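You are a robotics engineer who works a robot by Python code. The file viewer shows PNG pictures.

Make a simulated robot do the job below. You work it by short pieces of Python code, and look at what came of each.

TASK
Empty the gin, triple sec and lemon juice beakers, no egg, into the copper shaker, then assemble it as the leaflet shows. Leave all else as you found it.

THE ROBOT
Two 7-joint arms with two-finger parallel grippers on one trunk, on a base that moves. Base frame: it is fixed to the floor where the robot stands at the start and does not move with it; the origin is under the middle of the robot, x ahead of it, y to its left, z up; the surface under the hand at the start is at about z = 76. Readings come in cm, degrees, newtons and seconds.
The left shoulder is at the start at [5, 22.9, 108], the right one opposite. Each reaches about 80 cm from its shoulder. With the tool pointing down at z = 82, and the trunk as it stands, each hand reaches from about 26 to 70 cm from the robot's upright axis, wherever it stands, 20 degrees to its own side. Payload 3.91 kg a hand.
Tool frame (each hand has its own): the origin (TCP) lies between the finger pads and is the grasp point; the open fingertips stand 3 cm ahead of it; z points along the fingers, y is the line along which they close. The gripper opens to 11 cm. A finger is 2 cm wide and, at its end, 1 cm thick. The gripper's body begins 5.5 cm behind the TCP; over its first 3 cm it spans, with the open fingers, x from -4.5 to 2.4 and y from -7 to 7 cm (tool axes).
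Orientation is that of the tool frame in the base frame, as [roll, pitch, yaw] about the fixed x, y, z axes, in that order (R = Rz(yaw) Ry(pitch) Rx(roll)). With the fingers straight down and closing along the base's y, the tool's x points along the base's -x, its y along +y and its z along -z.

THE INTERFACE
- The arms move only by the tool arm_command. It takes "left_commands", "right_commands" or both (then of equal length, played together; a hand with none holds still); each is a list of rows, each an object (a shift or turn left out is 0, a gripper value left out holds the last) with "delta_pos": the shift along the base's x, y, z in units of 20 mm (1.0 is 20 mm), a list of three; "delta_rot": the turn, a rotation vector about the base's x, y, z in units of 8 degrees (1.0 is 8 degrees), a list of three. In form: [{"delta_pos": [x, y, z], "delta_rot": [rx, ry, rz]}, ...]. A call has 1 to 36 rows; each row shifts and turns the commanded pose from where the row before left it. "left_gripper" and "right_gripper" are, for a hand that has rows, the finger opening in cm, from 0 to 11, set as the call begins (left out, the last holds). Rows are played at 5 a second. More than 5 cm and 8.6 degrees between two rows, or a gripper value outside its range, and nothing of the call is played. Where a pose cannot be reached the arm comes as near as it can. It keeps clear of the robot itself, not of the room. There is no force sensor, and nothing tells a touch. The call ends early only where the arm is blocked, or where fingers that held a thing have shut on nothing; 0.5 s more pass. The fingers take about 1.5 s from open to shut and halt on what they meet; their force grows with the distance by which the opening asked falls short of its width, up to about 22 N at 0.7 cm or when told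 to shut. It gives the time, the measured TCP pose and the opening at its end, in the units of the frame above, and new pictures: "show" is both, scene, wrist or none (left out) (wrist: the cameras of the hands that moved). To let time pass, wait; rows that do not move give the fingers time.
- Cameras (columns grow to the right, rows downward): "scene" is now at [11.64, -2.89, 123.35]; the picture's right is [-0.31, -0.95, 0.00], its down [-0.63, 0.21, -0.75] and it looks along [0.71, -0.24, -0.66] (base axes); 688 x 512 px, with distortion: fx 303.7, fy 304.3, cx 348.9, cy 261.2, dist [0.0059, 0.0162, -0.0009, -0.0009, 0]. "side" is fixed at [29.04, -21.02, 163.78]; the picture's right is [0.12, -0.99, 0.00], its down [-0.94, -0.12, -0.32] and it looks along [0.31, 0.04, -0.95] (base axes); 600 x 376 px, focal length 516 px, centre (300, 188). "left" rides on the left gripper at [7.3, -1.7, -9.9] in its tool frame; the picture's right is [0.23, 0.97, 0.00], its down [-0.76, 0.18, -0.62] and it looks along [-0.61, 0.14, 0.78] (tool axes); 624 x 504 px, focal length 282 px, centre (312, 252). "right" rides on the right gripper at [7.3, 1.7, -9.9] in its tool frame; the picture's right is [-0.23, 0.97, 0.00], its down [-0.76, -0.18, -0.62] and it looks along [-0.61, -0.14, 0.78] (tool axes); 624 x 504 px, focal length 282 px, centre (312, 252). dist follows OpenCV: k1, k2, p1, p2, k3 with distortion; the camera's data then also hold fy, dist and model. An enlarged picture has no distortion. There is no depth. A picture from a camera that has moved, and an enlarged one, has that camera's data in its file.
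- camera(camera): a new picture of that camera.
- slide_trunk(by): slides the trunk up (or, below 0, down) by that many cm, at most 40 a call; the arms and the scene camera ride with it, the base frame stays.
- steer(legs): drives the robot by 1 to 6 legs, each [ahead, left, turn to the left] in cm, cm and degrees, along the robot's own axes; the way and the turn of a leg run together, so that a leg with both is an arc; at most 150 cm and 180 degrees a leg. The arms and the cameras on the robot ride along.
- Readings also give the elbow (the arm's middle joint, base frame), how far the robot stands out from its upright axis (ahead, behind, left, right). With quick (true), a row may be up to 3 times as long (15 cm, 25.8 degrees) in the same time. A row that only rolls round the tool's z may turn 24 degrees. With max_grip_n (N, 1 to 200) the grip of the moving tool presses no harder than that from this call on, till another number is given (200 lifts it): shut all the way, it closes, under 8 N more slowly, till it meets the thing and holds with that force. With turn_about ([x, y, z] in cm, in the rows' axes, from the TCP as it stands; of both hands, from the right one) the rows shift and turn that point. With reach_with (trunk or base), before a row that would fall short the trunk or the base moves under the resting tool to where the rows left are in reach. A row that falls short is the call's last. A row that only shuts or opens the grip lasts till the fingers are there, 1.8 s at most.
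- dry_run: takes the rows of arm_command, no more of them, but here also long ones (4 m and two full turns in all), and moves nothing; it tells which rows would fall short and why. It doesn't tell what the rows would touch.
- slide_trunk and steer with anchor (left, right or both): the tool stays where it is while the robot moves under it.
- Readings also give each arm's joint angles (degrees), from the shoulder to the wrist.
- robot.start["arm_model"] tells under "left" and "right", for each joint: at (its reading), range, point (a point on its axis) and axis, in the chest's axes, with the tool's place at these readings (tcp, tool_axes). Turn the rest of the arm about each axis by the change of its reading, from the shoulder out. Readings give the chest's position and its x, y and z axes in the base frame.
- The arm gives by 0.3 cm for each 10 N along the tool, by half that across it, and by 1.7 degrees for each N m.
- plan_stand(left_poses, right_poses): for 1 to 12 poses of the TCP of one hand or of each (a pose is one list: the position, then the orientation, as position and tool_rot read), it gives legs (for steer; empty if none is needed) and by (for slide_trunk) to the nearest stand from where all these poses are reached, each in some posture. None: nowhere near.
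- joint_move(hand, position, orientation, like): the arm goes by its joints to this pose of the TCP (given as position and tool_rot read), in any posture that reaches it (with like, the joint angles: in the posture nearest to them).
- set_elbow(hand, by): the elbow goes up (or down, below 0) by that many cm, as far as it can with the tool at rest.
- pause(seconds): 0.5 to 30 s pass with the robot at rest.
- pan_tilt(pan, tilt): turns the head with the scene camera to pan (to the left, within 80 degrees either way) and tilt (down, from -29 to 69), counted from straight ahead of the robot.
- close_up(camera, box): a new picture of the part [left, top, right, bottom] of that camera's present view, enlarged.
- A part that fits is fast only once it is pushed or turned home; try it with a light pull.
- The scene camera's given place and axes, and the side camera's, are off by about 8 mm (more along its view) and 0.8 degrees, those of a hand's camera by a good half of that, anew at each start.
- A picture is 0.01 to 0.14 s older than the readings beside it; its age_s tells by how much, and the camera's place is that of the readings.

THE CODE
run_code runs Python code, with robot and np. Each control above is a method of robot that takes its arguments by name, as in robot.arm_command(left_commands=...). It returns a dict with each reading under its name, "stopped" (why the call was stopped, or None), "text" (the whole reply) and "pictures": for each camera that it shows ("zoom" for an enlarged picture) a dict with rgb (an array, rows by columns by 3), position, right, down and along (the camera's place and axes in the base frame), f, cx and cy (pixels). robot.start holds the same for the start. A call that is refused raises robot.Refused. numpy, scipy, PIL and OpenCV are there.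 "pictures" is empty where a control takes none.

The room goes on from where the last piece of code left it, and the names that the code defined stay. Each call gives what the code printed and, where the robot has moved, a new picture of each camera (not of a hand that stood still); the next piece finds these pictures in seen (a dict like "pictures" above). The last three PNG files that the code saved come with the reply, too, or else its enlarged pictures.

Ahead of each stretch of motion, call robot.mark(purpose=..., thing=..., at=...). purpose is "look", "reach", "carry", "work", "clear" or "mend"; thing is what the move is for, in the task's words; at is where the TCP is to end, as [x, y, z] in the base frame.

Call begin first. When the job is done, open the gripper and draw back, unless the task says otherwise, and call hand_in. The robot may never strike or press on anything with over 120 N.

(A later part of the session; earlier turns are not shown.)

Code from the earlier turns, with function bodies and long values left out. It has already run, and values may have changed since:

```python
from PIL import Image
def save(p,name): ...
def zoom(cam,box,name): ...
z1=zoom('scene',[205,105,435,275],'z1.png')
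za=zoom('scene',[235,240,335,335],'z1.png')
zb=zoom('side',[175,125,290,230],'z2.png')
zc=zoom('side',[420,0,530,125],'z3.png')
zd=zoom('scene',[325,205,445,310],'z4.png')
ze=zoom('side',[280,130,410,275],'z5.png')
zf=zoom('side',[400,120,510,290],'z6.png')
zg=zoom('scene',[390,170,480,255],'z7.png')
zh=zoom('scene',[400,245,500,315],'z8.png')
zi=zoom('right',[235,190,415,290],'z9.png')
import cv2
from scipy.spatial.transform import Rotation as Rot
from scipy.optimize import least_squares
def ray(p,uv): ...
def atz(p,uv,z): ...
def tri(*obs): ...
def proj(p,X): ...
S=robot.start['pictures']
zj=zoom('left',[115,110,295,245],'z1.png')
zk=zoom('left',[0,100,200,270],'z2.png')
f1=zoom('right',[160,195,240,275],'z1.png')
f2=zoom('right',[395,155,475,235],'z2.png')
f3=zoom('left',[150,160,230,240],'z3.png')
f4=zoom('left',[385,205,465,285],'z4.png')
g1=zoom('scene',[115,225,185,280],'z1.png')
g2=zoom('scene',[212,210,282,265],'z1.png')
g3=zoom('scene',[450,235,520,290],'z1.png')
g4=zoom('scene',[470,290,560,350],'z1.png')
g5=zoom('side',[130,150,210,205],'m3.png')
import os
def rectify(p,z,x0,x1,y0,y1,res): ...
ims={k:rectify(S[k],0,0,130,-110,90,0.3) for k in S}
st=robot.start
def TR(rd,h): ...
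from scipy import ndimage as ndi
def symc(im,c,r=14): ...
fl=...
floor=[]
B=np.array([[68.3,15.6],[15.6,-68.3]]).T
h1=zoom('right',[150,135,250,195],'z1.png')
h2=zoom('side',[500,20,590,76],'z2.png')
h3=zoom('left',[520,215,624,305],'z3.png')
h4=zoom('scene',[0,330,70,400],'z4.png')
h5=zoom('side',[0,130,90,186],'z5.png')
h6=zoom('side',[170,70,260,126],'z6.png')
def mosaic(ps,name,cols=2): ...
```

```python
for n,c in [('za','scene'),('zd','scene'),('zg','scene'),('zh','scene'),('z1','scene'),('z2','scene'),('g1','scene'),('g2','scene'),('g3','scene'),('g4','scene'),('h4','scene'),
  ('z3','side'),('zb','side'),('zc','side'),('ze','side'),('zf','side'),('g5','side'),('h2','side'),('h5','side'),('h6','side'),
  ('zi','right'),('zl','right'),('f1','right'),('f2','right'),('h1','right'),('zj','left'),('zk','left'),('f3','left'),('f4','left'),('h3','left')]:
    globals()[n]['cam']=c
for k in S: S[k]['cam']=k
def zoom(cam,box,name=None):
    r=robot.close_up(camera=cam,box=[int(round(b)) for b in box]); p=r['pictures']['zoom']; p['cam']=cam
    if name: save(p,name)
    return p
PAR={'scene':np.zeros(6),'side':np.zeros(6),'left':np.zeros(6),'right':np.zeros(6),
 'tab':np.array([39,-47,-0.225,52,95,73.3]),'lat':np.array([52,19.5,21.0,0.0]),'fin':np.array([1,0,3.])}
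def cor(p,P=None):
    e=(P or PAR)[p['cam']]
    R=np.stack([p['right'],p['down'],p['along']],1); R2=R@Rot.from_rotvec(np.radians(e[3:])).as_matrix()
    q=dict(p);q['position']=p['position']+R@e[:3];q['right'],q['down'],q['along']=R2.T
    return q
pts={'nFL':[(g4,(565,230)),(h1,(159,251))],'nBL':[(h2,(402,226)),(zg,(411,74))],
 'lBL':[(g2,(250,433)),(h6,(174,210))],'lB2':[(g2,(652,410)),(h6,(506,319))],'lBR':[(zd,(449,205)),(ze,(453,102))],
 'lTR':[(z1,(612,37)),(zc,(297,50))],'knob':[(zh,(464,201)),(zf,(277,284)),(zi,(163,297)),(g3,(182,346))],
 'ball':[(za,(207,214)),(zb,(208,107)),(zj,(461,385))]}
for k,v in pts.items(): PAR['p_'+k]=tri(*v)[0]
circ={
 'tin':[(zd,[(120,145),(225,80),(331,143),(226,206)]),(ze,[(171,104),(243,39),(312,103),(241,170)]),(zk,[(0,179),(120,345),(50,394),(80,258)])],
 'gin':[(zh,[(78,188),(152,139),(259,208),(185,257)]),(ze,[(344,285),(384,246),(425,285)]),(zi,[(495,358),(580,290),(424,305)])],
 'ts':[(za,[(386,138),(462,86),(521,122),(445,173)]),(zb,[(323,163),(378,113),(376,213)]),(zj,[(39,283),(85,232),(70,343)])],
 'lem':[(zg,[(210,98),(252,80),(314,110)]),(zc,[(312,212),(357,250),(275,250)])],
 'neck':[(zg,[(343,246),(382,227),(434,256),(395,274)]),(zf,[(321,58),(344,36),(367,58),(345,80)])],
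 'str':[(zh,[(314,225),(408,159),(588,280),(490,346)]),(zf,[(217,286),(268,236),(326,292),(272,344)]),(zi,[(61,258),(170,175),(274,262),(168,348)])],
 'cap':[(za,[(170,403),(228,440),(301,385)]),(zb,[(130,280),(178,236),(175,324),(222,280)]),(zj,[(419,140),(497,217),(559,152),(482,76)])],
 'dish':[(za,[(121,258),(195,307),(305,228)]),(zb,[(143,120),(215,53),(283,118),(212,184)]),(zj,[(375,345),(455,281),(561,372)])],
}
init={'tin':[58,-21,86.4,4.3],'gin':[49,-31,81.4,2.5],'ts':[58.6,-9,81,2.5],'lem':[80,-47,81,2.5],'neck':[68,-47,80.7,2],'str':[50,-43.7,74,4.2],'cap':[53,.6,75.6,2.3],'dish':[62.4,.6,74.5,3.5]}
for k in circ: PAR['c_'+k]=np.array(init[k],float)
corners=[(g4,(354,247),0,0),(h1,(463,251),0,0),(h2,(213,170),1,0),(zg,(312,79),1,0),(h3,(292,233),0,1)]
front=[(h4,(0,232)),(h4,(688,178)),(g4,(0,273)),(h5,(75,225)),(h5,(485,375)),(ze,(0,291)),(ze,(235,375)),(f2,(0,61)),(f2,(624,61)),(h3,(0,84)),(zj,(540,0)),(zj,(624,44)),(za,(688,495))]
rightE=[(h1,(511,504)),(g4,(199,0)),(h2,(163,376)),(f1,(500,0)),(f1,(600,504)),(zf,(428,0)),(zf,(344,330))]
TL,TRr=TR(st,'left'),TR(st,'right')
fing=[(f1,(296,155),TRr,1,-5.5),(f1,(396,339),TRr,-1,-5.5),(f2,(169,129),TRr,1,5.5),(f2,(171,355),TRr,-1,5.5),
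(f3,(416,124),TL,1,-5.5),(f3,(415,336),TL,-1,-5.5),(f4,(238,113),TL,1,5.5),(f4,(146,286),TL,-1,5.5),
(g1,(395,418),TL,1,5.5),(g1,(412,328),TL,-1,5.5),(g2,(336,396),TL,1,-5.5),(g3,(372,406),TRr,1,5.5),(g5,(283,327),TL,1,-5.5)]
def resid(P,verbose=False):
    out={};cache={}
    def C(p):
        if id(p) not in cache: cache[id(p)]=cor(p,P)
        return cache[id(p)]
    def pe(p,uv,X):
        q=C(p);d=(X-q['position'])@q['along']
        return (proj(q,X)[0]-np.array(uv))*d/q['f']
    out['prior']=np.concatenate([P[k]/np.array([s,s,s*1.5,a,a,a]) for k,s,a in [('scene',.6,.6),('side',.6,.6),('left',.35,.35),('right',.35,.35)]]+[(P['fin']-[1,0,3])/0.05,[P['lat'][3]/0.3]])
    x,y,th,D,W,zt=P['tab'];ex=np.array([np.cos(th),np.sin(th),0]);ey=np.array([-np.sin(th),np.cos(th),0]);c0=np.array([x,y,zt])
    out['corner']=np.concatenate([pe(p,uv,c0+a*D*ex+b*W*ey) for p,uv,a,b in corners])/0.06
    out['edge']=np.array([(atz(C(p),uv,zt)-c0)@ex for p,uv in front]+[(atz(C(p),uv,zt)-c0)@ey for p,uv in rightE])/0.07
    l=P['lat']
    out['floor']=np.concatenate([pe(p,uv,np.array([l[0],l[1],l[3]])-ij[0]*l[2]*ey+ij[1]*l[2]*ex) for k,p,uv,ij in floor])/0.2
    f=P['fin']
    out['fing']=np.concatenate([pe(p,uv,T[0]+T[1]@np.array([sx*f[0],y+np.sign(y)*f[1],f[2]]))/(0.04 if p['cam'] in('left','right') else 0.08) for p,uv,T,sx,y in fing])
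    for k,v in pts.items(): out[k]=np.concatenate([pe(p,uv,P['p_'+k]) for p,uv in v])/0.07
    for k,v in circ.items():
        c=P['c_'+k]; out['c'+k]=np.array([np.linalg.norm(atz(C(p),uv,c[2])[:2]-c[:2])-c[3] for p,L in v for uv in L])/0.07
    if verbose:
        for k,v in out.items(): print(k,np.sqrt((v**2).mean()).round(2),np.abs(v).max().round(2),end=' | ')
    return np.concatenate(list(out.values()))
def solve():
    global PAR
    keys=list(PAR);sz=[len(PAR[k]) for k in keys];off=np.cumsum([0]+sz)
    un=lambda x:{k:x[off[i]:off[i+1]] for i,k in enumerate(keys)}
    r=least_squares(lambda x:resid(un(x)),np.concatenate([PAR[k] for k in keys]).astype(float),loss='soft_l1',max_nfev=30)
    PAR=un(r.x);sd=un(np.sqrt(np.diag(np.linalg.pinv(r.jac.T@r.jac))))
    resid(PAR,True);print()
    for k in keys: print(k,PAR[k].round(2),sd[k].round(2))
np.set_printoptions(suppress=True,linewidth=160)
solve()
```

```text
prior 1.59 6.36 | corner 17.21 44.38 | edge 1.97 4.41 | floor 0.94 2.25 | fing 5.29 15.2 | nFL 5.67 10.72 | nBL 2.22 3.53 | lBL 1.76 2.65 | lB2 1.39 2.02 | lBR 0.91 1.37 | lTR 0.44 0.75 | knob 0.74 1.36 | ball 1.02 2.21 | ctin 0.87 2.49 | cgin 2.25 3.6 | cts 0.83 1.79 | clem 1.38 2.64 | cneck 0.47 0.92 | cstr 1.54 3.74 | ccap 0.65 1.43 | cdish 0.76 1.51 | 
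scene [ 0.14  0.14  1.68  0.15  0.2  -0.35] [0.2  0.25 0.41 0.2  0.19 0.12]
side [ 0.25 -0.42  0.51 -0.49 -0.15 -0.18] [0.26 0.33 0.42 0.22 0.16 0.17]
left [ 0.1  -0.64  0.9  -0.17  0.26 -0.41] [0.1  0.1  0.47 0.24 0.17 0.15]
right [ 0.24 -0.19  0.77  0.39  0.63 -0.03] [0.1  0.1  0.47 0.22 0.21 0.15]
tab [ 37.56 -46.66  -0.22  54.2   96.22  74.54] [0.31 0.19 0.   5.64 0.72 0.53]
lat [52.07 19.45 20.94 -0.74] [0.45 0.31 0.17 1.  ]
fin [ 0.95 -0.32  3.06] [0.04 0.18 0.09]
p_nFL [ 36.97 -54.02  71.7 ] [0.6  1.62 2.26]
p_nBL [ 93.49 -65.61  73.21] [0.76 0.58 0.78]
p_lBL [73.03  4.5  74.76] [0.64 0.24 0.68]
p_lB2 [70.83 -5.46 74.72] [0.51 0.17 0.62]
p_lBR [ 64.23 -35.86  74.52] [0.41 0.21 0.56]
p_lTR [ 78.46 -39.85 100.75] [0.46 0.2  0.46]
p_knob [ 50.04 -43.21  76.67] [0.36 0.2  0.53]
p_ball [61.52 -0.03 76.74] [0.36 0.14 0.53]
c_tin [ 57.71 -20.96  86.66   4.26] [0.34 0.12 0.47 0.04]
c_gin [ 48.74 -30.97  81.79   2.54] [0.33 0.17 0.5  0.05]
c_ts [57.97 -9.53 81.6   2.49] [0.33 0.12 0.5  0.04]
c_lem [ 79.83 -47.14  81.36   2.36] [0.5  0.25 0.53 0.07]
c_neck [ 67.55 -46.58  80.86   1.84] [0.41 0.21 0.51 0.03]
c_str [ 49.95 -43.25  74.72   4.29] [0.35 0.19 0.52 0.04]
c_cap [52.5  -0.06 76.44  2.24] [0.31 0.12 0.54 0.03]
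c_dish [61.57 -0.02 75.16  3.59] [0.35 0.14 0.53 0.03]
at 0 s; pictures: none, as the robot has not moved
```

```python
def solve(loss='linear',n=30):
    global PAR
    keys=list(PAR);sz=[len(PAR[k]) for k in keys];off=np.cumsum([0]+sz)
    un=lambda x:{k:x[off[i]:off[i+1]] for i,k in enumerate(keys)}
    r=least_squares(lambda x:resid(un(x)),np.concatenate([PAR[k] for k in keys]).astype(float),loss=loss,max_nfev=n,x_scale='jac')
    PAR=un(r.x);sd=un(np.sqrt(np.diag(np.linalg.pinv(r.jac.T@r.jac))))
    resid(PAR,True);print()
    for k in keys: print(k,PAR[k].round(2),sd[k].round(2))
solve()
r=resid(PAR); print(r[:28].round(1),r[28:38].round(1),r[38:58].round(1), r[118:144].round(1))
```

```text
prior 0.67 1.37 | corner 0.36 0.71 | edge 0.4 1.08 | floor 0.23 0.73 | fing 0.25 0.57 | nFL 0.11 0.13 | nBL 0.04 0.05 | lBL 0.21 0.29 | lB2 0.24 0.33 | lBR 0.49 0.67 | lTR 0.31 0.42 | knob 0.56 0.9 | ball 0.32 0.44 | ctin 0.68 1.69 | cgin 0.45 0.79 | cts 0.52 0.98 | clem 0.51 0.92 | cneck 0.46 0.89 | cstr 0.29 0.57 | ccap 0.28 0.65 | cdish 0.11 0.2 | 
scene [ 0.44 -0.31  0.51  0.27  0.33 -0.26] [0.09 0.08 0.07 0.09 0.1  0.05]
side [-0.27  0.26  0.2  -0.47  0.07  0.11] [0.13 0.16 0.11 0.12 0.09 0.07]
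left [ 0.09 -0.48 -0.68 -0.22 -0.04 -0.15] [0.03 0.05 0.08 0.13 0.09 0.07]
right [ 0.41 -0.04 -0.03  0.46  0.26 -0.24] [0.03 0.05 0.08 0.11 0.09 0.08]
tab [ 36.77 -46.36  -0.22  56.38  96.32  75.98] [0.07 0.07 0.   0.14 0.24 0.11]
lat [51.71 19.18 21.   -0.06] [0.2  0.15 0.05 0.28]
fin [0.99 0.06 3.  ] [0.02 0.02 0.05]
p_nFL [ 35.52 -51.77  76.02] [0.13 0.22 0.29]
p_nBL [ 90.41 -64.16  76.13] [0.22 0.16 0.2 ]
p_lBL [71.06  3.87 77.17] [0.16 0.08 0.19]
p_lB2 [68.92 -5.82 77.13] [0.16 0.07 0.19]
p_lBR [ 62.42 -35.39  76.95] [0.14 0.09 0.18]
p_lTR [ 76.31 -39.36 102.5 ] [0.15 0.09 0.13]
p_knob [ 48.57 -42.6   78.88] [0.11 0.08 0.14]
p_ball [60.2  -0.39 78.63] [0.12 0.05 0.17]
c_tin [ 56.34 -20.89  88.49   4.19] [0.08 0.05 0.1  0.02]
c_gin [ 47.57 -30.84  83.47   2.44] [0.08 0.04 0.11 0.02]
c_ts [56.67 -9.68 83.48  2.42] [0.09 0.05 0.12 0.03]
c_lem [ 77.62 -46.49  83.51   2.37] [0.15 0.09 0.13 0.03]
c_neck [ 65.7  -45.93  83.01   1.8 ] [0.12 0.08 0.12 0.03]
c_str [ 48.57 -42.65  76.9    4.17] [0.1  0.07 0.13 0.02]
c_cap [51.4  -0.37 78.37  2.21] [0.08 0.04 0.14 0.02]
c_dish [60.22 -0.37 77.18  3.51] [0.1  0.05 0.14 0.02]
[ 0.7 -0.5  0.6  0.5  0.5 -0.4 -0.5  0.4  0.2 -0.8  0.1  0.2  0.2 -1.4 -1.3 -0.6 -0.1 -0.4  1.2 -0.1 -0.1  1.3  0.7 -0.7 -0.2  1.2 -0.1 -0.2] [ 0.6 -0.2 -0.4 -0.1  0.  -0.4  0.7  0.2  0.  -0. ] [ 0.1  0.1  0.6  0.3 -0.6 -0.3  0.1 -0.1 -0.   0.6 -0.3 -0.1 -0.6 -0.1 -0.2 -1.1 -0.1  0.2 -0.1 -0.4] [ 0.   0.4  0.5  0.1 -0.2 -0.2 -0.2 -0.6 -0.1 -0.   0.2  0.1  0.3 -0.1 -0.1 -0.1 -0.  -0.2  0.2 -0.3  0.2 -0.   0.1 -0.2 -0.5  0.3]
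at 0 s; pictures: none, as the robot has not moved
```

```python
def fitc(obs,c0,fix={}):
    idx=[i for i in range(4) if i not in fix]
    def full(x):
        c=np.array(c0,float);c[idx]=x
        for i,v in fix.items(): c[i]=v
        return c
    def f(x):
        c=full(x);return [np.linalg.norm(atz(cor(p),uv,c[2])[:2]-c[:2])-c[3] for p,L in obs for uv in L]
    r=least_squares(f,np.array(c0,float)[idx]);return full(r.x).round(2),np.round(r.fun,2)
G=PAR['c_gin'];T=PAR['c_tin'];N=PAR['c_neck'];TS=PAR['c_ts'];LM=PAR['c_lem'];CP=PAR['c_cap'];SR=PAR['c_str']
print('gin bottom',fitc([(zh,[(59,365),(138,425),(190,400),(85,408)]),(zi,[(470,130),(411,185),(430,148)])],[*G[:2],76,2.2],{2:76.1}))
print('ts bottom',fitc([(za,[(468,305),(430,292),(510,290)]),(zb,[(388,251)]),(zj,[(205,157),(279,220),(255,177)])],[*TS[:2],76,2.2],{2:76.1}))
print('lem bottom',fitc([(zg,[(240,269),(196,245),(277,252)]),(zc,[(278,339),(244,305),(308,325)])],[*LM[:2],76,2.2],{2:76.1}))
print('tin bottom',fitc([(zd,[(215,408),(160,385),(275,385)]),(zk,[(318,160),(270,70)])],[*T[:2],76,3],{0:T[0],1:T[1],2:76.1}))
print('dome bottom',fitc([(zg,[(370,451),(251,385),(300,437),(440,437)])],[*N[:2],76,4.5],{0:N[0],1:N[1],2:76.05}))
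print('dome skirt top',fitc([(zg,[(375,426),(255,358),(300,408),(450,408),(468,378)])],[*N[:2],77.5,4.5],{0:N[0],1:N[1]}))
print('dome shoulder',fitc([(zg,[(385,326),(323,290),(433,305)])],[*N[:2],81,2.2],{0:N[0],1:N[1]}))
print('cap bottom',fitc([(za,[(240,483),(200,472),(290,465),(308,432)]),(zj,[(500,55)])],[*CP[:2],76,2.2],{0:CP[0],1:CP[1],2:76.05}))
print('knob base',fitc([(zh,[(450,262),(428,245)]),(g3,[(162,426),(133,405)]),(zi,[(170,255)])],[*SR[:2],77,.7],{0:SR[0],1:SR[1]}))
print('card BR',tri((cor(z1),(620,262)),(cor(zc),(328,186))),'card TR',atz(cor(z1),(633,106),90),atz(cor(z1),(633,106),95))
print('ball r',58/za['f']*np.linalg.norm(PAR['p_ball']-za['position']),45/zb['f']*np.linalg.norm(PAR['p_ball']-zb['position']))
print('red knob',tri((cor(S['scene']),(601,251)),(cor(S['right']),(46,271))))
print('rack corner',tri((cor(S['scene']),(573,286)),(cor(S['right']),(103,212))),atz(cor(S['right']),(118,243),76),atz(cor(S['right']),(75,338),77))
k1=zoom('scene',[60,0,290,280]);k2=zoom('scene',[460,30,688,290]);k3=zoom('side',[0,65,200,245]);k4=zoom('side',[360,255,570,376])
def boxedges(lo,hi):
    c=np.array([[x,y,z] for x in(lo[0],hi[0]) for y in(lo[1],hi[1]) for z in(lo[2],hi[2])])
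    return [(c[i],c[j]) for i in range(8) for j in range(i) if bin(i^j).count('1')==1]
def handboxes(h,w):
    s=1 if h=='right' else -1
    return [((-4.5,-7.2,-11.5),(2.6,7.2,-5.5)),((-1,w/2,-5.5),(1,w/2+1.6,1)),((-1,-w/2-1.6,-5.5),(1,-w/2,1)),((-1,w/2,1),(1,w/2+1,3)),((-1,-w/2-1,1),(1,-w/2,3)),
      ((-1.4,-w/2-2.2,-7),(1.4,w/2+2.2,-4.3)),((5.5,s*1.9-2.6,-13.5),(10.8,s*1.9+2.6,-8.2)),((-4.7,-4.7,-24.5),(4.7,4.7,-11.5))]
out=[]
for p,h,Tt in [(k1,'left',TL),(k2,'right',TRr),(k3,'left',TL),(k4,'right',TRr)]:
    q=cor(p);im=p['rgb'].copy()
    for lo,hi in handboxes(h,11):
        for a,b in boxedges(lo,hi):
            uv=proj(q,np.array([a,b])@Tt[1].T+Tt[0]).astype(int);cv2.line(im,tuple(uv[0].tolist()),tuple(uv[1].tolist()),(255,255,0),1)
    out.append({'rgb':im})
mosaic(out,'m1.png')
```

```text
gin bottom (array([ 47.59, -30.84,  76.1 ,   1.99]), array([ 0.  ,  0.  ,  0.02, -0.02,  0.04,  0.02, -0.07]))
ts bottom (array([56.78, -9.74, 76.1 ,  2.09]), array([-0.02, -0.09,  0.01, -0.02, -0.01,  0.04,  0.09]))
lem bottom (array([ 77.47, -46.48,  76.1 ,   2.01]), array([ 0.05, -0.04, -0.1 , -0.03,  0.03,  0.1 ]))
tin bottom (array([ 56.34, -20.89,  76.1 ,   3.04]), array([-0.12, -0.06, -0.08,  0.07,  0.19]))
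dome bottom (array([ 65.7 , -45.93,  76.05,   4.54]), array([-0.06, -0.07,  0.14, -0.02]))
dome skirt top (array([ 65.7 , -45.93,  77.33,   4.48]), array([-0.04,  0.  ,  0.08, -0.07,  0.03]))
dome shoulder (array([ 65.7 , -45.93,  80.81,   2.26]), array([ 0.01, -0.05,  0.04]))
cap bottom (array([51.4 , -0.37, 76.05,  2.25]), array([ 0.02, -0.04,  0.1 , -0.05, -0.02]))
knob base (array([ 48.57, -42.65,  76.92,   0.66]), array([ 0.01,  0.  , -0.  ,  0.01, -0.03]))
card BR (array([ 86.17, -49.26,  77.02]), [0.02, 0.02]) card TR [ 93.80085801 -52.58265737  90.        ] [ 81.50745611 -45.199628    95.        ]
ball r 2.347157877772354 2.2623448163667015
red knob (array([ 41.23, -67.31,  84.19]), [0.08, 0.08])
rack corner (array([ 38.44, -61.23,  78.58]), [0.42, 0.42]) [ 43.86468919 -65.22872605  76.        ] [ 60.38281478 -85.28298805  77.        ]
m1.png tile 688 510
at 0 s; pictures: m1.png
```

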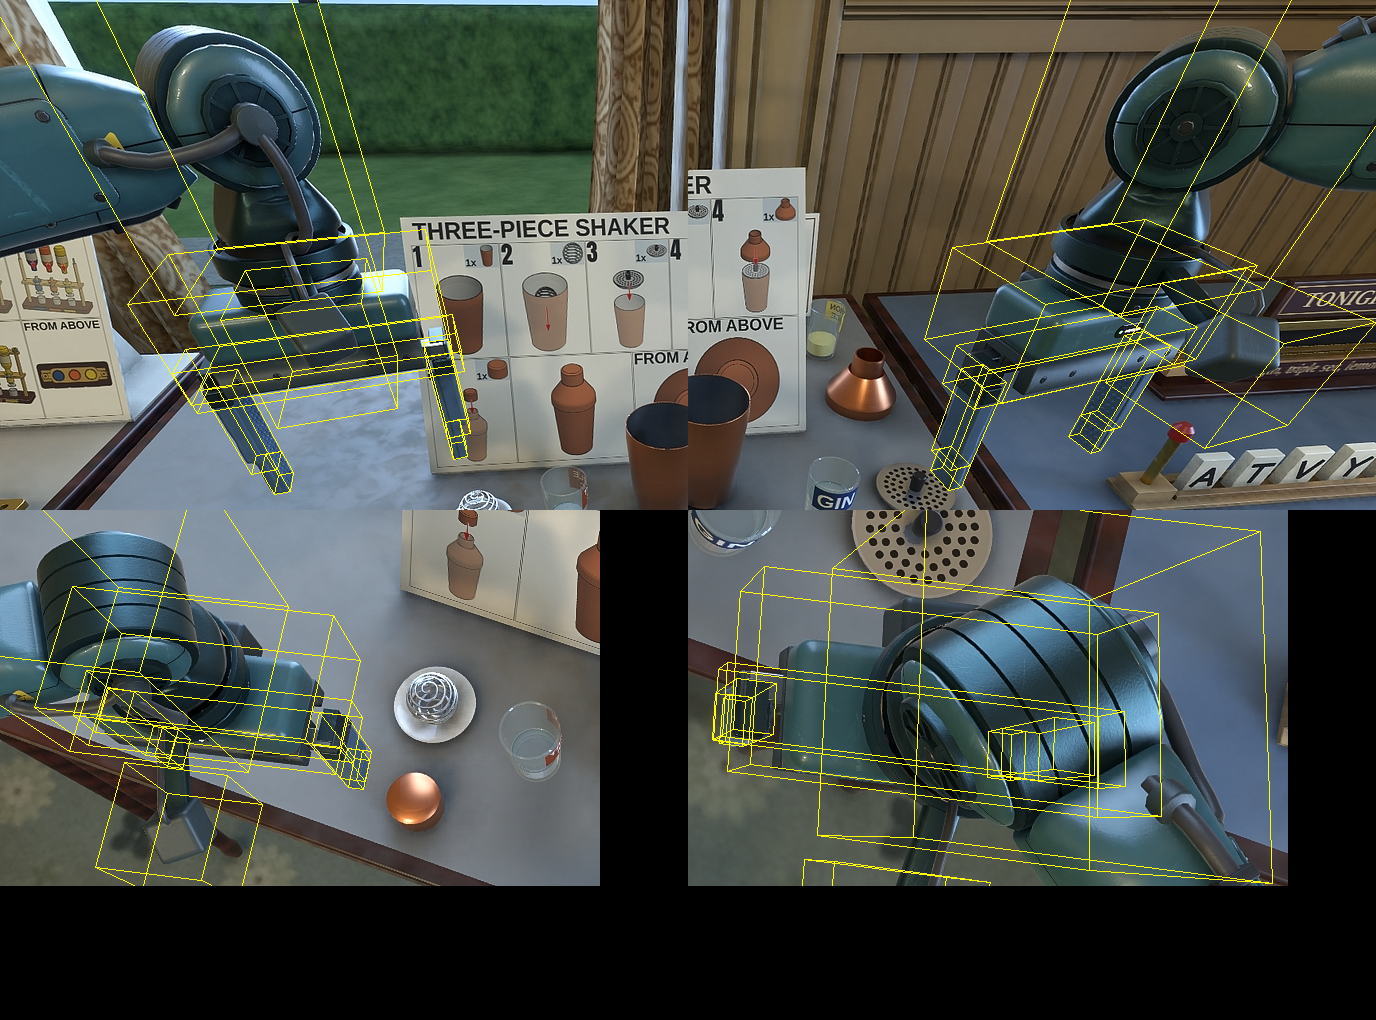

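```python
AM=robot.start['arm_model']
def rod(a,t):
    K=np.array([[0,-a[2],a[1]],[a[2],0,-a[0]],[-a[1],a[0],0]]);return np.eye(3)+np.sin(t)*K+(1-np.cos(t))*K@K
def fk(h,q,chest=(np.array([0,0,108.]),np.eye(3))):
    m=AM[h];R=chest[1].copy();t=chest[0].copy();P=[];A=[]
    for i in range(7):
        a=np.array(m['axis'][i]);a=a/np.linalg.norm(a);p=np.array(m['point'][i])
        P.append(R@p+t);A.append(R@a)
        Q=rod(a,np.radians(q[i]-m['at'][i]));t=t+R@(p-Q@p);R=R@Q
    return R@np.array(m['tcp'])+t,R@np.array(m['tool_axes']).T,np.array(P),np.array(A)
CH0=(np.array([0,0,108.]),np.eye(3))
def chest(x,y,hd,z=108): return (np.array([x,y,z],float),rod([0,0,1],np.radians(hd)))
def ik(h,p,R,q0,ch=CH0,n=40,cen=0.0):
    q=np.array(q0,float);lim=np.array(AM[h]['range']);mid=lim.mean(1);hw=(lim[:,1]-lim[:,0])/2
    for it in range(n):
        t,Rq,P,A=fk(h,q,ch)
        e=np.concatenate([(p-t)/20,Rot.from_matrix(R@Rq.T).as_rotvec()])
        if np.linalg.norm(e)<5e-4 and it>2: break
        J=np.vstack([np.cross(A,t-P).T/20,A.T])
        Ji=J.T@np.linalg.inv(J@J.T+1e-3*np.eye(6))
        dq=Ji@e
        if it<2: dq+=(np.eye(7)-Ji@J)@(-cen*((q-mid)/hw)**3)
        dq*=min(1,0.3/max(1e-9,np.abs(dq).max()))
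        q=np.clip(q+np.degrees(dq),lim[:,0]+2,lim[:,1]-2)
    return q,np.linalg.norm(e[:3])*20,np.degrees(np.linalg.norm(e[3:])),P
def Rz(a): return rod([0,0,1],np.radians(a))
def sideR(az,dn):
    az,dn=np.radians([az,dn]);z=np.array([np.cos(az)*np.cos(dn),np.sin(az)*np.cos(dn),-np.sin(dn)])
    y=np.array([np.sin(az),-np.cos(az),0]);return np.stack([np.cross(y,z),y,z],1)   # camera (tool x) on top / in front
def slerp(R0,R1,s): return Rot.from_rotvec(Rot.from_matrix(R1@R0.T).as_rotvec()*s).as_matrix()@R0
for h in('left','right'):
    t,R,P,A=fk(h,[0,0,0,90,0,0,0]);print(h,t.round(1),R.round(2).tolist(),P[3].round(1),P[5].round(1))
rng=np.random.default_rng(0)
def sols(h,p,R,ch=CH0,n=12):
    lim=np.array(AM[h]['range'])
    for i in range(n):
        q,e,a,P=ik(h,np.array(p,float),R,lim[:,0]+rng.random(7)*(lim[:,1]-lim[:,0]),ch,80)
        if e<.1 and a<.5: print('  ',q.round(0),P[3].round(0))
print('gin');sols('right',[47,-31,80.5],sideR(0,25))
print('ts');sols('left',[56,-9,80.5],sideR(-20,25))
print(robot.plan_stand(right_poses=[[76.5,-47,80.5,*Rot.from_matrix(sideR(20,30)).as_euler('xyz',degrees=True)]])['text'])
```

```text
left [56.  22.9 75. ] [[0.0, -0.0, 1.0], [-0.0, 1.0, 0.0], [-1.0, -0.0, 0.0]] [ 7.  22.9 77. ] [37.  22.9 75. ]
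right [ 56.  -22.9  75. ] [[-0.0, 0.0, 1.0], [0.0, 1.0, -0.0], [-1.0, 0.0, -0.0]] [  7.  -22.9  77. ] [ 37.  -22.9  75. ]
gin
   [  71.   73. -111.  123.  161.   52.  108.] [ 15. -52. 104.]
   [ -11.   21.    5.  123.   13.  -47. -170.] [  1. -34.  79.]
   [ -9.   6.  13. 123.  19. -51. 170.] [  2. -27.  77.]
   [   2.  -21.   32.  123. -158.   62.  -44.] [  8. -13.  79.]
   [   2.  -21.   32.  123. -158.   62.  -44.] [  8. -13.  79.]
   [  68.   74. -108.  123.  -18.  -51.  -73.] [ 14. -52. 103.]
ts
   [  36.    1.  -58.   85.  -14.  -54. -130.] [24. 22. 83.]
   [ 101.  -14. -145.   85.   17.  -52.  -40.] [ 35.  15. 112.]
   [ 26.  -6. -44.  85. 162.  51.  35.] [20. 18. 81.]
   [  32.   -2.  -52.   85.  -16.  -53. -136.] [22. 20. 82.]
legs: [[15.0, -15.0, 0.0]]
by: 0.0
at 0 s; pictures: scene, side
```

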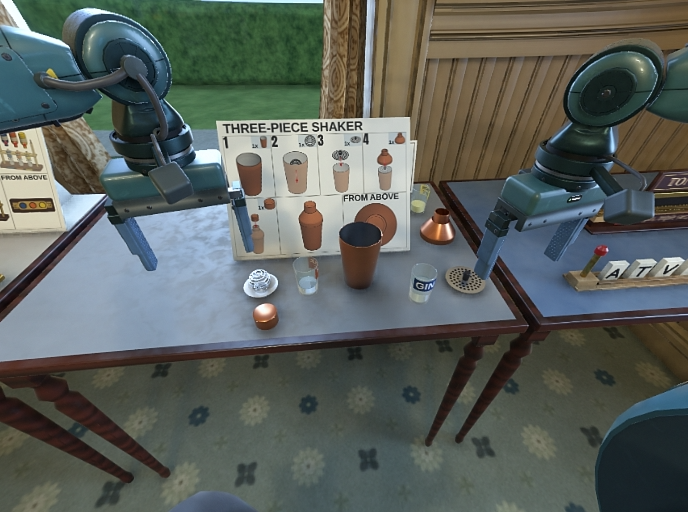

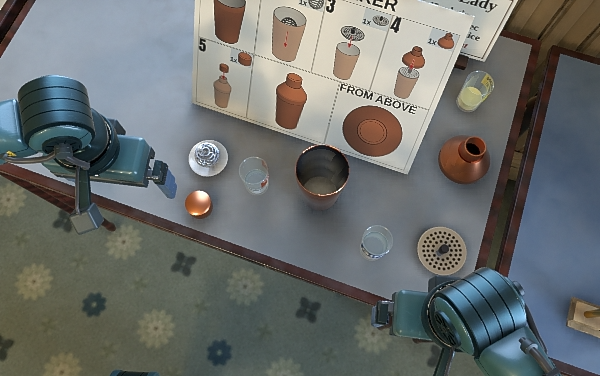

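```python
def to_rows(poses,p0,R0):
    rows=[]
    for p,R in poses:
        rows.append({'delta_pos':((np.array(p)-p0)/2).round(5).tolist(),'delta_rot':(np.degrees(Rot.from_matrix(R@R0.T).as_rotvec())/8).round(5).tolist()})
        p0,R0=np.array(p),R
    return rows
def lin(p0,R0,p1,R1,n): return [(p0+(np.array(p1)-p0)*s,slerp(R0,R1,s)) for s in np.arange(1,n+1)/n]
def tilt(pd,phi): return rod([-np.sin(np.radians(pd)),np.cos(np.radians(pd)),0],np.radians(phi))
p0,R0=TRr
for az,dn,pd in [(40,25,100),(60,30,100),(75,35,80)]:
    Rg=sideR(az,dn);pg=np.array([G[0],G[1],80.3])-Rg[:,2]*1.2
    P=lin(p0,R0,pg-Rg[:,2]*7,Rg,12)+[(pg,Rg),(np.array([55,-27,92]),tilt(pd,45)@Rg),(np.array([55,-24,94]),tilt(pd,120)@Rg)]
    r=robot.dry_run(right_commands=to_rows(P,p0,R0));print(az,dn,np.degrees(Rot.from_matrix(Rg@R0.T).as_rotvec()).round(),r['text'],list(r.keys()))
```

```text
40 25 [  77.   28. -121.] every row is in reach ['stopped', 'text', 'every row is in reach', 'pictures']
60 30 [  62.   36. -107.] right hand would fall short: row 13, 14, 15 (row 13: joint 1, 5 at its end (1 is at the shoulder); short by 7.0 cm and 0.0 degrees; another posture of the arm reaches the last pose; with reach_with the robot looks for a place from which the rows are in reach) ['stopped', 'text', 'right hand would fall short', 'pictures']
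75 35 [ 50.  38. -96.] right hand would fall short: row 12, 13, 14, 15 (row 12: joint 1, 5 at its end (1 is at the shoulder); short by 0.6 cm and 3.0 degrees; another posture of the arm reaches the last pose; with reach_with the robot looks for a place from which the rows are in reach) ['stopped', 'text', 'right hand would fall short', 'pictures']
at 0 s; pictures: scene, side
```

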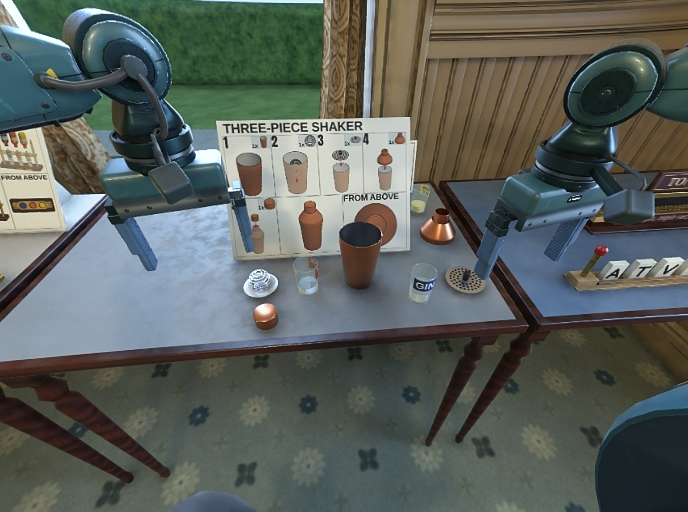

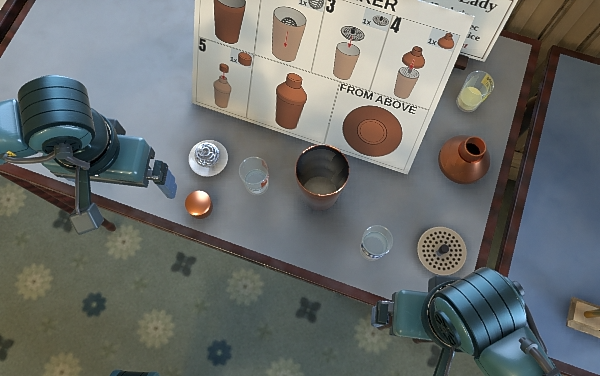

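```python
tb=PAR['tab'];EX=np.array([np.cos(tb[2]),np.sin(tb[2]),0]);EY=np.array([-np.sin(tb[2]),np.cos(tb[2]),0]);C0=np.array([tb[0],tb[1],0])
def uvz(X): X=np.atleast_2d(X)-C0;return np.stack([X@EX,X@EY,X[:,2]],1)
def sdbox(Q,lo,hi):
    d=np.maximum(np.array(lo)-Q,Q-np.array(hi));return np.linalg.norm(np.maximum(d,0),axis=1)+np.minimum(d.max(1),0)
def sdpoly(Q,V):
    V=np.array(V,float);best=np.full(len(Q),1e9);ins=np.zeros(len(Q),bool)
    for a,b in zip(V,np.roll(V,-1,0)):
        e=b-a;t=np.clip((Q-a)@e/(e@e),0,1);best=np.minimum(best,np.linalg.norm(Q-a-t[:,None]*e,axis=1))
        if a[1]!=b[1]: ins^=((a[1]>Q[:,1])!=(b[1]>Q[:,1]))&(Q[:,0]<a[0]+(Q[:,1]-a[1])*e[0]/e[1])
    return np.where(ins,-best,best)
def lathe(c,prof):
    V=prof+[(-r,z) for r,z in prof[::-1]]
    return lambda X: sdpoly(np.stack([np.linalg.norm(X[:,:2]-np.array(c[:2]),axis=1),X[:,2]],1),V)
BK=[(2.0,76),(2.43,83.5)]
OB={'table':lambda X:sdbox(uvz(X),(-2.4,-120,64),(60,200,76)),'tin':lathe(T,[(3.04,76),(4.2,88.5)]),'gin':lathe(G,BK),'ts':lathe(TS,BK),'lem':lathe(LM,BK),
 'dome':lathe(N,[(4.52,76),(4.52,77.35),(2.26,80.8),(1.8,80.8),(1.8,83)]),'str':lathe(SR,[(4.17,76),(4.17,76.9),(.66,76.9),(.66,78.9)]),'cap':lathe(CP,[(2.25,76),(2.25,78.7)]),
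 'dish':lathe(PAR['c_dish'],[(2.5,76),(3.5,77.2)]),'ball':lambda X:np.linalg.norm(X-PAR['p_ball'],axis=1)-2.3,
 'leaf':lambda X:(lambda Q:(lambda a,b:np.hypot(np.maximum(a,0),np.maximum(b,0))+np.minimum(np.maximum(a,b),0))(sdpoly(Q[:,[0,2]],[(22,76),(37,102.6),(38,102.6),(46,76)]),np.maximum(15.4-Q[:,1],Q[:,1]-57.8)))(uvz(X)),
 'card':lambda X:sdbox(uvz(X),(47,8,76),(54,32,93)),'rack':lambda X:sdbox(uvz(X),(3,-60,76),(13,-13,85.5)),'sign':lambda X:sdbox(uvz(X),(26,-70,76),(40,-24,92))}
print(uvz(atz(cor(S['scene']),(583,226),77)),uvz(PAR['p_lTR']),uvz(PAR['p_lBR']),uvz(PAR['p_lBL']))
def boxpts(lo,hi,s=1.0):
    g=[np.linspace(a,b,max(2,int(np.ceil((b-a)/s))+1)) for a,b in zip(lo,hi)]
    P=np.stack(np.meshgrid(*g,indexing='ij'),-1).reshape(-1,3)
    return P[(np.isclose(P,lo)|np.isclose(P,hi)).any(1)]
def cylpts(r,z0,z1): return np.array([[r*np.cos(a),r*np.sin(a),z] for a in np.arange(16)*np.pi/8 for z in np.linspace(z0,z1,int(abs(z1-z0)/1.5)+2)])
def handpts(h,w):
    s=1 if h=='right' else -1
    fi=np.vstack([boxpts((-1,w/2,-4.5),(1,w/2+1.5,1)),boxpts((-1,w/2,1),(1,w/2+1,3)),boxpts((-1.3,w/2-.2,-7),(1.3,w/2+1.7,-4.5))])
    return {'fing':np.vstack([fi,fi*[1,-1,1]]),'body':np.vstack([boxpts((-2.4,-5.5,-10),(2.4,5.5,-5.5)),boxpts((-4.5,-2.5,-10.5),(-2.4,2.5,-5.5)),cylpts(4,-13,-10),cylpts(5,-23.5,-15)]),
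      'cam':boxpts((6,s*1.9-1.9,-13),(10,s*1.9+1.9,-8.8))}
BKP=np.array([[r*np.cos(a),r*np.sin(a),z] for a in np.arange(24)*np.pi/12 for r,z in zip(np.linspace(2,2.43,9),np.linspace(0,7.5,9))])
def check(h,poses,w,skip=(),held=None,q0=None,ch=CH0,thr=2.5,show=True,cen=0.1):
    hp=handpts(h,w)
    if held is not None: hp['held']=held
    res={}
    for part,L in hp.items():
        X=np.vstack([L@R.T+p for p,R in poses])
        for o,f in OB.items():
            if o in skip: continue
            d=f(X);i=d.argmin()
            if d[i]<thr: res[part+'-'+o]=(round(float(d[i]),1),int(i//len(L)))
    Q=[]
    if q0 is not None:
        q=np.array(q0,float);em=0;X=[]
        for p,R in poses:
            q,e,a,P=ik(h,p,R,q,ch,cen=cen);Q.append(q);em=max(em,e,a/3);X.append(P[3]+np.linspace(0,1,10)[:,None]*(P[5]-P[3]))
        X=np.vstack(X);Q=np.array(Q)
        for o,f in OB.items():
            d=f(X)-5.5
            if d.min()<thr: res['arm-'+o]=(round(float(d.min()),1),int(d.argmin()//10))
        res['ikerr']=round(float(em),2);res['maxstep']=round(float(np.abs(np.diff(np.vstack([q0,Q]),axis=0)).max()))
    if show: print(res)
    return Q
from scipy.interpolate import PchipInterpolator
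def smooth(s): return s*s*(3-2*s)
def grasp_pose(c,az,dn,zc=80.0,off=1.3):
    R=sideR(az,dn);return np.array([c[0],c[1],zc])-R[:,2]*off,R
def pour_pose(rel,Rg,pd,phi,d,hh,yaw=0,tin=None):
    # rel: TCP minus beaker's bottom centre at the grasp
    tin=T if tin is None else tin
    n=np.array([np.cos(np.radians(pd)),np.sin(np.radians(pd)),0]);M=tilt(pd,phi)
    lip=np.array([tin[0],tin[1],88.5+hh])-n*d
    base=lip-M@(n*2.43+[0,0,7.5]);M=M@Rz(yaw)
    return base+M@rel,M@Rg
qR=st['right_joint angles'];qL=st['left_joint angles']
for az,dn,pd,yaw in [(40,25,100,0),(30,25,95,0),(30,25,85,-10),(20,25,85,0),(35,30,90,0),(35,30,80,-10),(40,35,85,0)]:
    pg,Rg=grasp_pose(G,az,dn);b=np.array([G[0],G[1],76]);rel=pg-b;held=(BKP-rel)@Rg
    print('==',az,dn,pd,yaw)
    A=lin(p0,R0,pg-Rg[:,2]*7,Rg,18)+lin(pg-Rg[:,2]*7,Rg,pg,Rg,4)
    Q=check('right',A,8,q0=qR);print(Q[-1].round())
    P1=pour_pose(rel,Rg,pd,45,3,4,yaw)
    Bp=lin(pg,Rg,pg+[0,0,10],Rg,4)+lin(pg+[0,0,10],Rg,*P1,6)+[pour_pose(rel,Rg,pd,f,1.8,3,yaw) for f in range(55,121,5)]
    Q=check('right',Bp,4.5,skip=['gin'],held=held,q0=Q[-1]);print(Q[10].round(),Q[-1].round())
```

```text
[[ 27.030975   -32.42196362  77.        ]] [[ 37.02808323  15.54811336 102.50074513]] [[22.59977406 16.35650071 76.94908986]] [[22.3746702  56.5580822  77.17201977]]
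== 40 25 100 0
{'fing-table': (2.4, 21), 'fing-gin': (1.7, 21), 'ikerr': 0.0, 'maxstep': 9}
[ -9.  48.   5. 106.  92. -42. 131.]
{'fing-tin': (-0.0, 10), 'held-tin': (1.3, 10), 'ikerr': 0.0, 'maxstep': 10}
[ 36.  45. -28. 113.  32. -74. 150.] [ 37.  31. -44. 115. -26. -89. 113.]
== 30 25 95 0
{'fing-table': (2.4, 21), 'fing-gin': (1.7, 21), 'ikerr': 0.0, 'maxstep': 11}
[-11.  33.  12. 113.  70. -48. 143.]
{'fing-tin': (-0.0, 10), 'held-tin': (1.3, 10), 'ikerr': 0.0, 'maxstep': 10}
[ 28.  31. -16. 116.  15. -81. 146.] [ 28.  21. -34. 114. -38. -82. 108.]
== 30 25 85 -10
{'fing-table': (2.4, 21), 'fing-gin': (1.7, 21), 'ikerr': 0.0, 'maxstep': 11}
[-11.  33.  12. 113.  70. -48. 143.]
{'fing-tin': (-0.0, 10), 'held-tin': (1.3, 10), 'ikerr': 0.0, 'maxstep': 10}
[ 28.  26. -18. 118.   3. -88. 152.] [ 30.  14. -34. 109. -48. -90. 108.]
== 20 25 85 0
{'fing-table': (2.4, 21), 'fing-gin': (1.7, 21), 'ikerr': 0.01, 'maxstep': 22}
[  86.   80. -126.  118.  141.   24.  120.]
{'fing-tin': (-0.0, 10), 'held-tin': (1.3, 10), 'ikerr': 16.87, 'maxstep': 68}
[ 114.   53. -130.  130.  162.   73.   45.] [ 24.   4. -25. 109. 125.  80. -79.]
== 35 30 90 0
{'fing-table': (2.3, 21), 'fing-gin': (1.7, 20), 'ikerr': 0.0, 'maxstep': 12}
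[ -9.  44.   7. 111.  75. -48. 146.]
{'fing-tin': (-0.1, 10), 'held-tin': (1.3, 10), 'ikerr': 0.0, 'maxstep': 9}
[ 41.  39. -29. 113.  24. -91. 155.] [  44.   23.  -50.  106.  -34. -106.  114.]
== 35 30 80 -10
{'fing-table': (2.3, 21), 'fing-gin': (1.7, 20), 'ikerr': 0.0, 'maxstep': 12}
[ -9.  44.   7. 111.  75. -48. 146.]
{'fing-tin': (-0.1, 10), 'held-tin': (1.3, 10), 'ikerr': 0.09, 'maxstep': 9}
[  41.   34.  -30.  114.   15. -100.  162.] [  43.   15.  -45.   99.  -45. -110.  111.]
== 40 35 85 0
{'fing-table': (2.2, 21), 'fing-gin': (1.7, 20), 'ikerr': 0.0, 'maxstep': 9}
[ -5.  56.  -2. 109.  83. -45. 146.]
{'fing-tin': (-0.0, 10), 'held-tin': (1.3, 10), 'ikerr': 0.62, 'maxstep': 12}
[ 54.  42. -42. 107.  35. -99. 160.] [ 105.   18. -125.   95.   45. -113.  170.]
at 0 s; pictures: none, as the robot has not moved
```

```python
def flow(keys,ramp=2.5,blend=2.0):
    """keys: (p,R) first, then (p,R,cm per row,deg per row). Returns rows' poses, corners rounded, soft start and end."""
    dt=0.05;Ps=[np.array(keys[0][0],float)];Qs=[Rot.from_matrix(keys[0][1]).as_quat()]
    for a,b in zip(keys[:-1],keys[1:]):
        pa,pb=np.array(a[0],float),np.array(b[0],float);rv=Rot.from_matrix(b[1]@a[1].T).as_rotvec()
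        t=max(np.linalg.norm(pb-pa)/b[2],np.degrees(np.linalg.norm(rv))/b[3]);n=max(1,int(np.ceil(t/dt)))
        s=np.arange(1,n+1)/n
        for p,q in zip(pa+s[:,None]*(pb-pa),(Rot.from_rotvec(s[:,None]*rv)*Rot.from_matrix(a[1])).as_quat()):
            Ps.append(p);Qs.append(q if q@Qs[-1]>0 else -q)
    X=np.hstack([Ps,Qs])
    for wdt in (ramp,blend/2):
        k=max(1,int(wdt/dt));X=np.vstack([np.repeat(X[:1],k-1,0),X,np.repeat(X[-1:],k-1,0)])
        X=np.stack([np.convolve(X[:,j],np.ones(k)/k,'valid') for j in range(7)],1)
    n=int(np.ceil((len(X)-1)*dt));idx=np.linspace(0,len(X)-1,n+1)[1:]
    Y=np.stack([np.interp(idx,np.arange(len(X)),X[:,j]) for j in range(7)],1)
    return [(y[:3],Rot.from_quat(y[3:]).as_matrix()) for y in Y]
CMD={'left':TL,'right':TRr};LAST=st
def rep(r,hs=('left','right')):
    global LAST;LAST=r
    print('t',r['time_s'],'stopped:',r['stopped'],'chest',r['chest position'])
    for h in hs:
        t,R=TR(r,h);print(' ',h,t,'err',(t-CMD[h][0]).round(2),np.degrees(Rot.from_matrix(R@CMD[h][1].T).as_rotvec()).round(1),'w',r[h+'_grip_width'],'q',r[h+'_joint angles'],'elbow',r[h+'_elbow'])
def go(h,poses,grip=None,**kw):
    a={h+'_commands':to_rows(poses,*CMD[h])}
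    if grip is not None: a[h+'_gripper']=grip
    r=robot.arm_command(**a,**kw);CMD[h]=(np.array(poses[-1][0]),poses[-1][1]);rep(r,(h,));return r
def dry(h,poses):
    if len(poses)>36: poses=[poses[int(i)] for i in np.linspace(0,len(poses)-1,36).round()]
    print('dry:',robot.dry_run(**{h+'_commands':to_rows(poses,*CMD[h])})['text'])
def curch(): return (np.array(LAST['chest position']),np.array(LAST['chest axes']).T)
def pour_keys(h,rel,Rg,pd,yaw,w=4.4,clear=1.1):
    held=(BKP-rel)@Rg;L=np.vstack(list(handpts(h,w).values())+[held]);out=[]
    for phi,d in [(35,4.0),(55,2.0),(65,1.7),(80,1.6),(95,1.4),(110,1.1),(120,0.9)]:
        hh=2.0
        while True:
            p,R=pour_pose(rel,Rg,pd,phi,d,hh,yaw)
            if OB['tin'](L@R.T+p).min()>clear: break
            hh+=0.1
        out.append((p,R));print(phi,round(hh,1),end='; ')
    print();return out
pg,Rg=grasp_pose(G,40,22);rel=pg-np.array([G[0],G[1],76]);held=(BKP-rel)@Rg
A=flow([CMD['right'],(pg-Rg[:,2]*7+[0,0,0.5],Rg,3,7.5),(pg,Rg,1.8,7.5)])
Q=check('right',A,8,q0=qR);print(len(A),Q[-1].round())
K=pour_keys('right',rel,Rg,105,0)
Bp=flow([(pg,Rg),(pg+[0,0,4],Rg,2,6),(pg+[2,1,10.5],slerp(Rg,K[0][1],0.25),2.5,6),(*K[0],2.5,6),(*K[1],2,6)]+[(*k,2,4.5) for k in K[2:]])
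Q=check('right',Bp,4.4,skip=['gin'],held=held,q0=Q[-1]);print(len(Bp),Q[::4].round())
dry('right',A+Bp)
```

```text
{'fing-table': (2.4, 27), 'fing-gin': (1.7, 24), 'body-table': (2.4, 27), 'ikerr': 0.0, 'maxstep': 8}
28 [-10.  43.   7. 105.  93. -44. 126.]
35 4.3; 55 4.3; 65 3.7; 80 2.9; 95 2.0; 110 2.0; 120 2.0; 
{'fing-tin': (1.0, 12), 'held-table': (0.1, 0), 'held-tin': (2.0, 24), 'ikerr': 0.0, 'maxstep': 7}
31 [[-10.  43.   8. 106.  93. -45. 126.]
 [ -6.  50.   9. 113.  86. -47. 141.]
 [ 17.  51.  -7. 111.  65. -54. 148.]
 [ 30.  44. -17. 110.  42. -64. 143.]
 [ 31.  39. -20. 115.  24. -72. 136.]
 [ 30.  35. -24. 118.   7. -75. 127.]
 [ 28.  31. -28. 118.  -9. -75. 117.]
 [ 26.  28. -32. 118. -24. -73. 108.]]
dry: every row is in reach
at 0 s; pictures: scene, side
```

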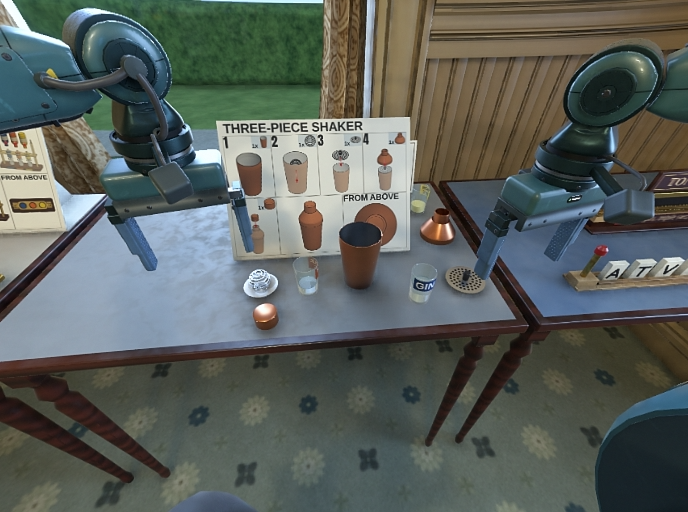

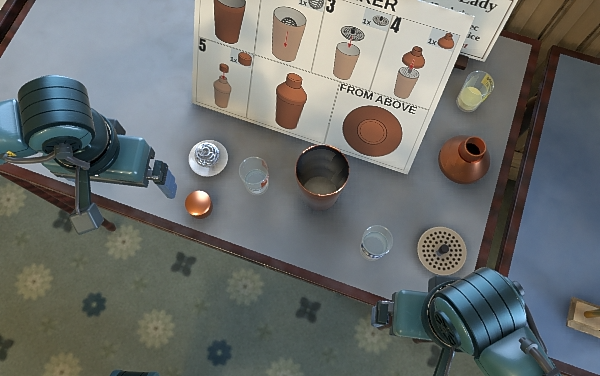

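```python
robot.mark(purpose='reach',thing='gin beaker',at=pg.round(1).tolist())
r=go('right',A,grip=8)
def cam(c):
    p=robot.camera(camera=c)['pictures'][c];p['cam']=c;return p
def circle3(c,r,M=np.eye(3)):
    a=np.linspace(0,2*np.pi,49);return np.array(c)+np.stack([r*np.cos(a),r*np.sin(a),0*a],1)@M.T
def overlay(p,curves,col=(0,255,0)):
    q=cor(p);im=p['rgb'].copy()
    for X in curves:
        for uv in proj(q,X):
            if np.all(np.abs(uv)<3000): cv2.circle(im,(int(uv[0]),int(uv[1])),1,col,-1)
    return {'rgb':im}
def zoom_at(c,X,rad):
    p=cam(c);q=cor(p);uv=proj(q,X)[0];H,W=p['rgb'].shape[:2];s=rad*q['f']/((np.array(X)-q['position'])@q['along'])
    return zoom(c,[max(0,uv[0]-s*W/H),max(0,uv[1]-s),min(W,uv[0]+s*W/H),min(H,uv[1]+s)])
cv=[circle3([G[0],G[1],83.5],2.43),circle3([G[0],G[1],76],2.0),circle3(T[:3],4.19),circle3([T[0],T[1],76],3.04)]
a=cam('right');b=zoom_at('side',pg,10)
mosaic([overlay(a,cv),overlay(b,cv)],'m1.png')
```

```text
t 5.9 stopped: None chest [-0.01, -0.04, 108.04]
  right [ 46.59 -31.66  80.52] err [-0.06 -0.04  0.03] [-0.2 -0.   0. ] w 8.0 q [-10.8, 55.7, -1.6, 105.5, 105.0, -31.8, 122.7] elbow [3.64, -48.54, 90.62]
m1.png tile 624 504
at 6 s; pictures: scene, right, side, m1.png
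```

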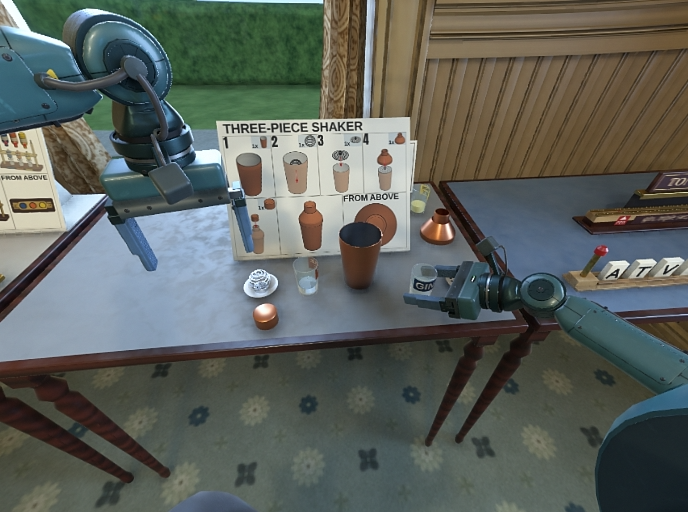

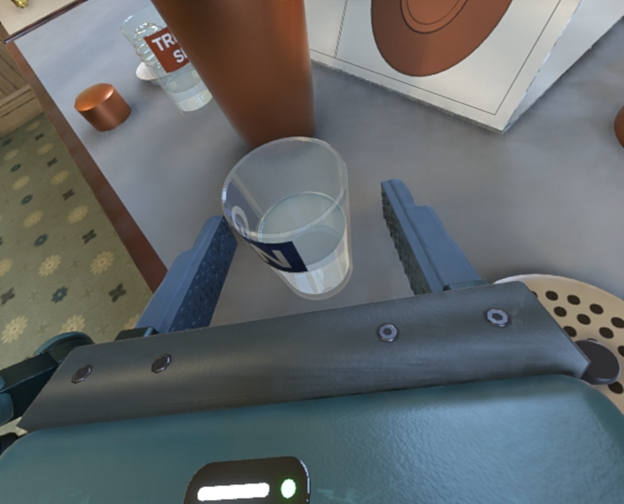

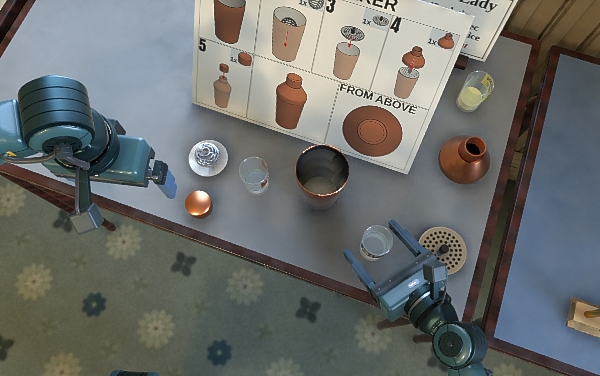

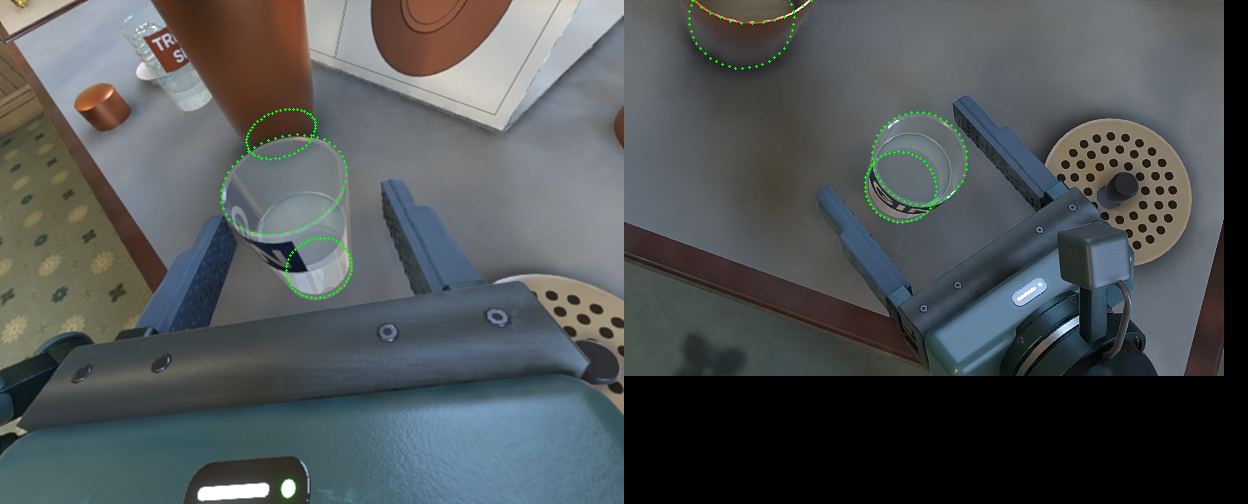

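```python
r=go('right',[CMD['right']],grip=0,max_grip_n=18)
a=cam('right')
mosaic([overlay(a,cv)],'m1.png',1)
dry('right',Bp)
```

```text
t 7.5 stopped: None chest [-0.01, -0.04, 108.04]
  right [ 46.6  -31.66  80.53] err [-0.05 -0.04  0.04] [-0.1 -0.1  0.1] w 4.56 q [-10.8, 55.7, -1.6, 105.5, 105.0, -31.8, 122.7] elbow [3.64, -48.54, 90.62]
m1.png tile 624 504
dry: every row is in reach
at 7 s; pictures: scene, right, side, m1.png
```

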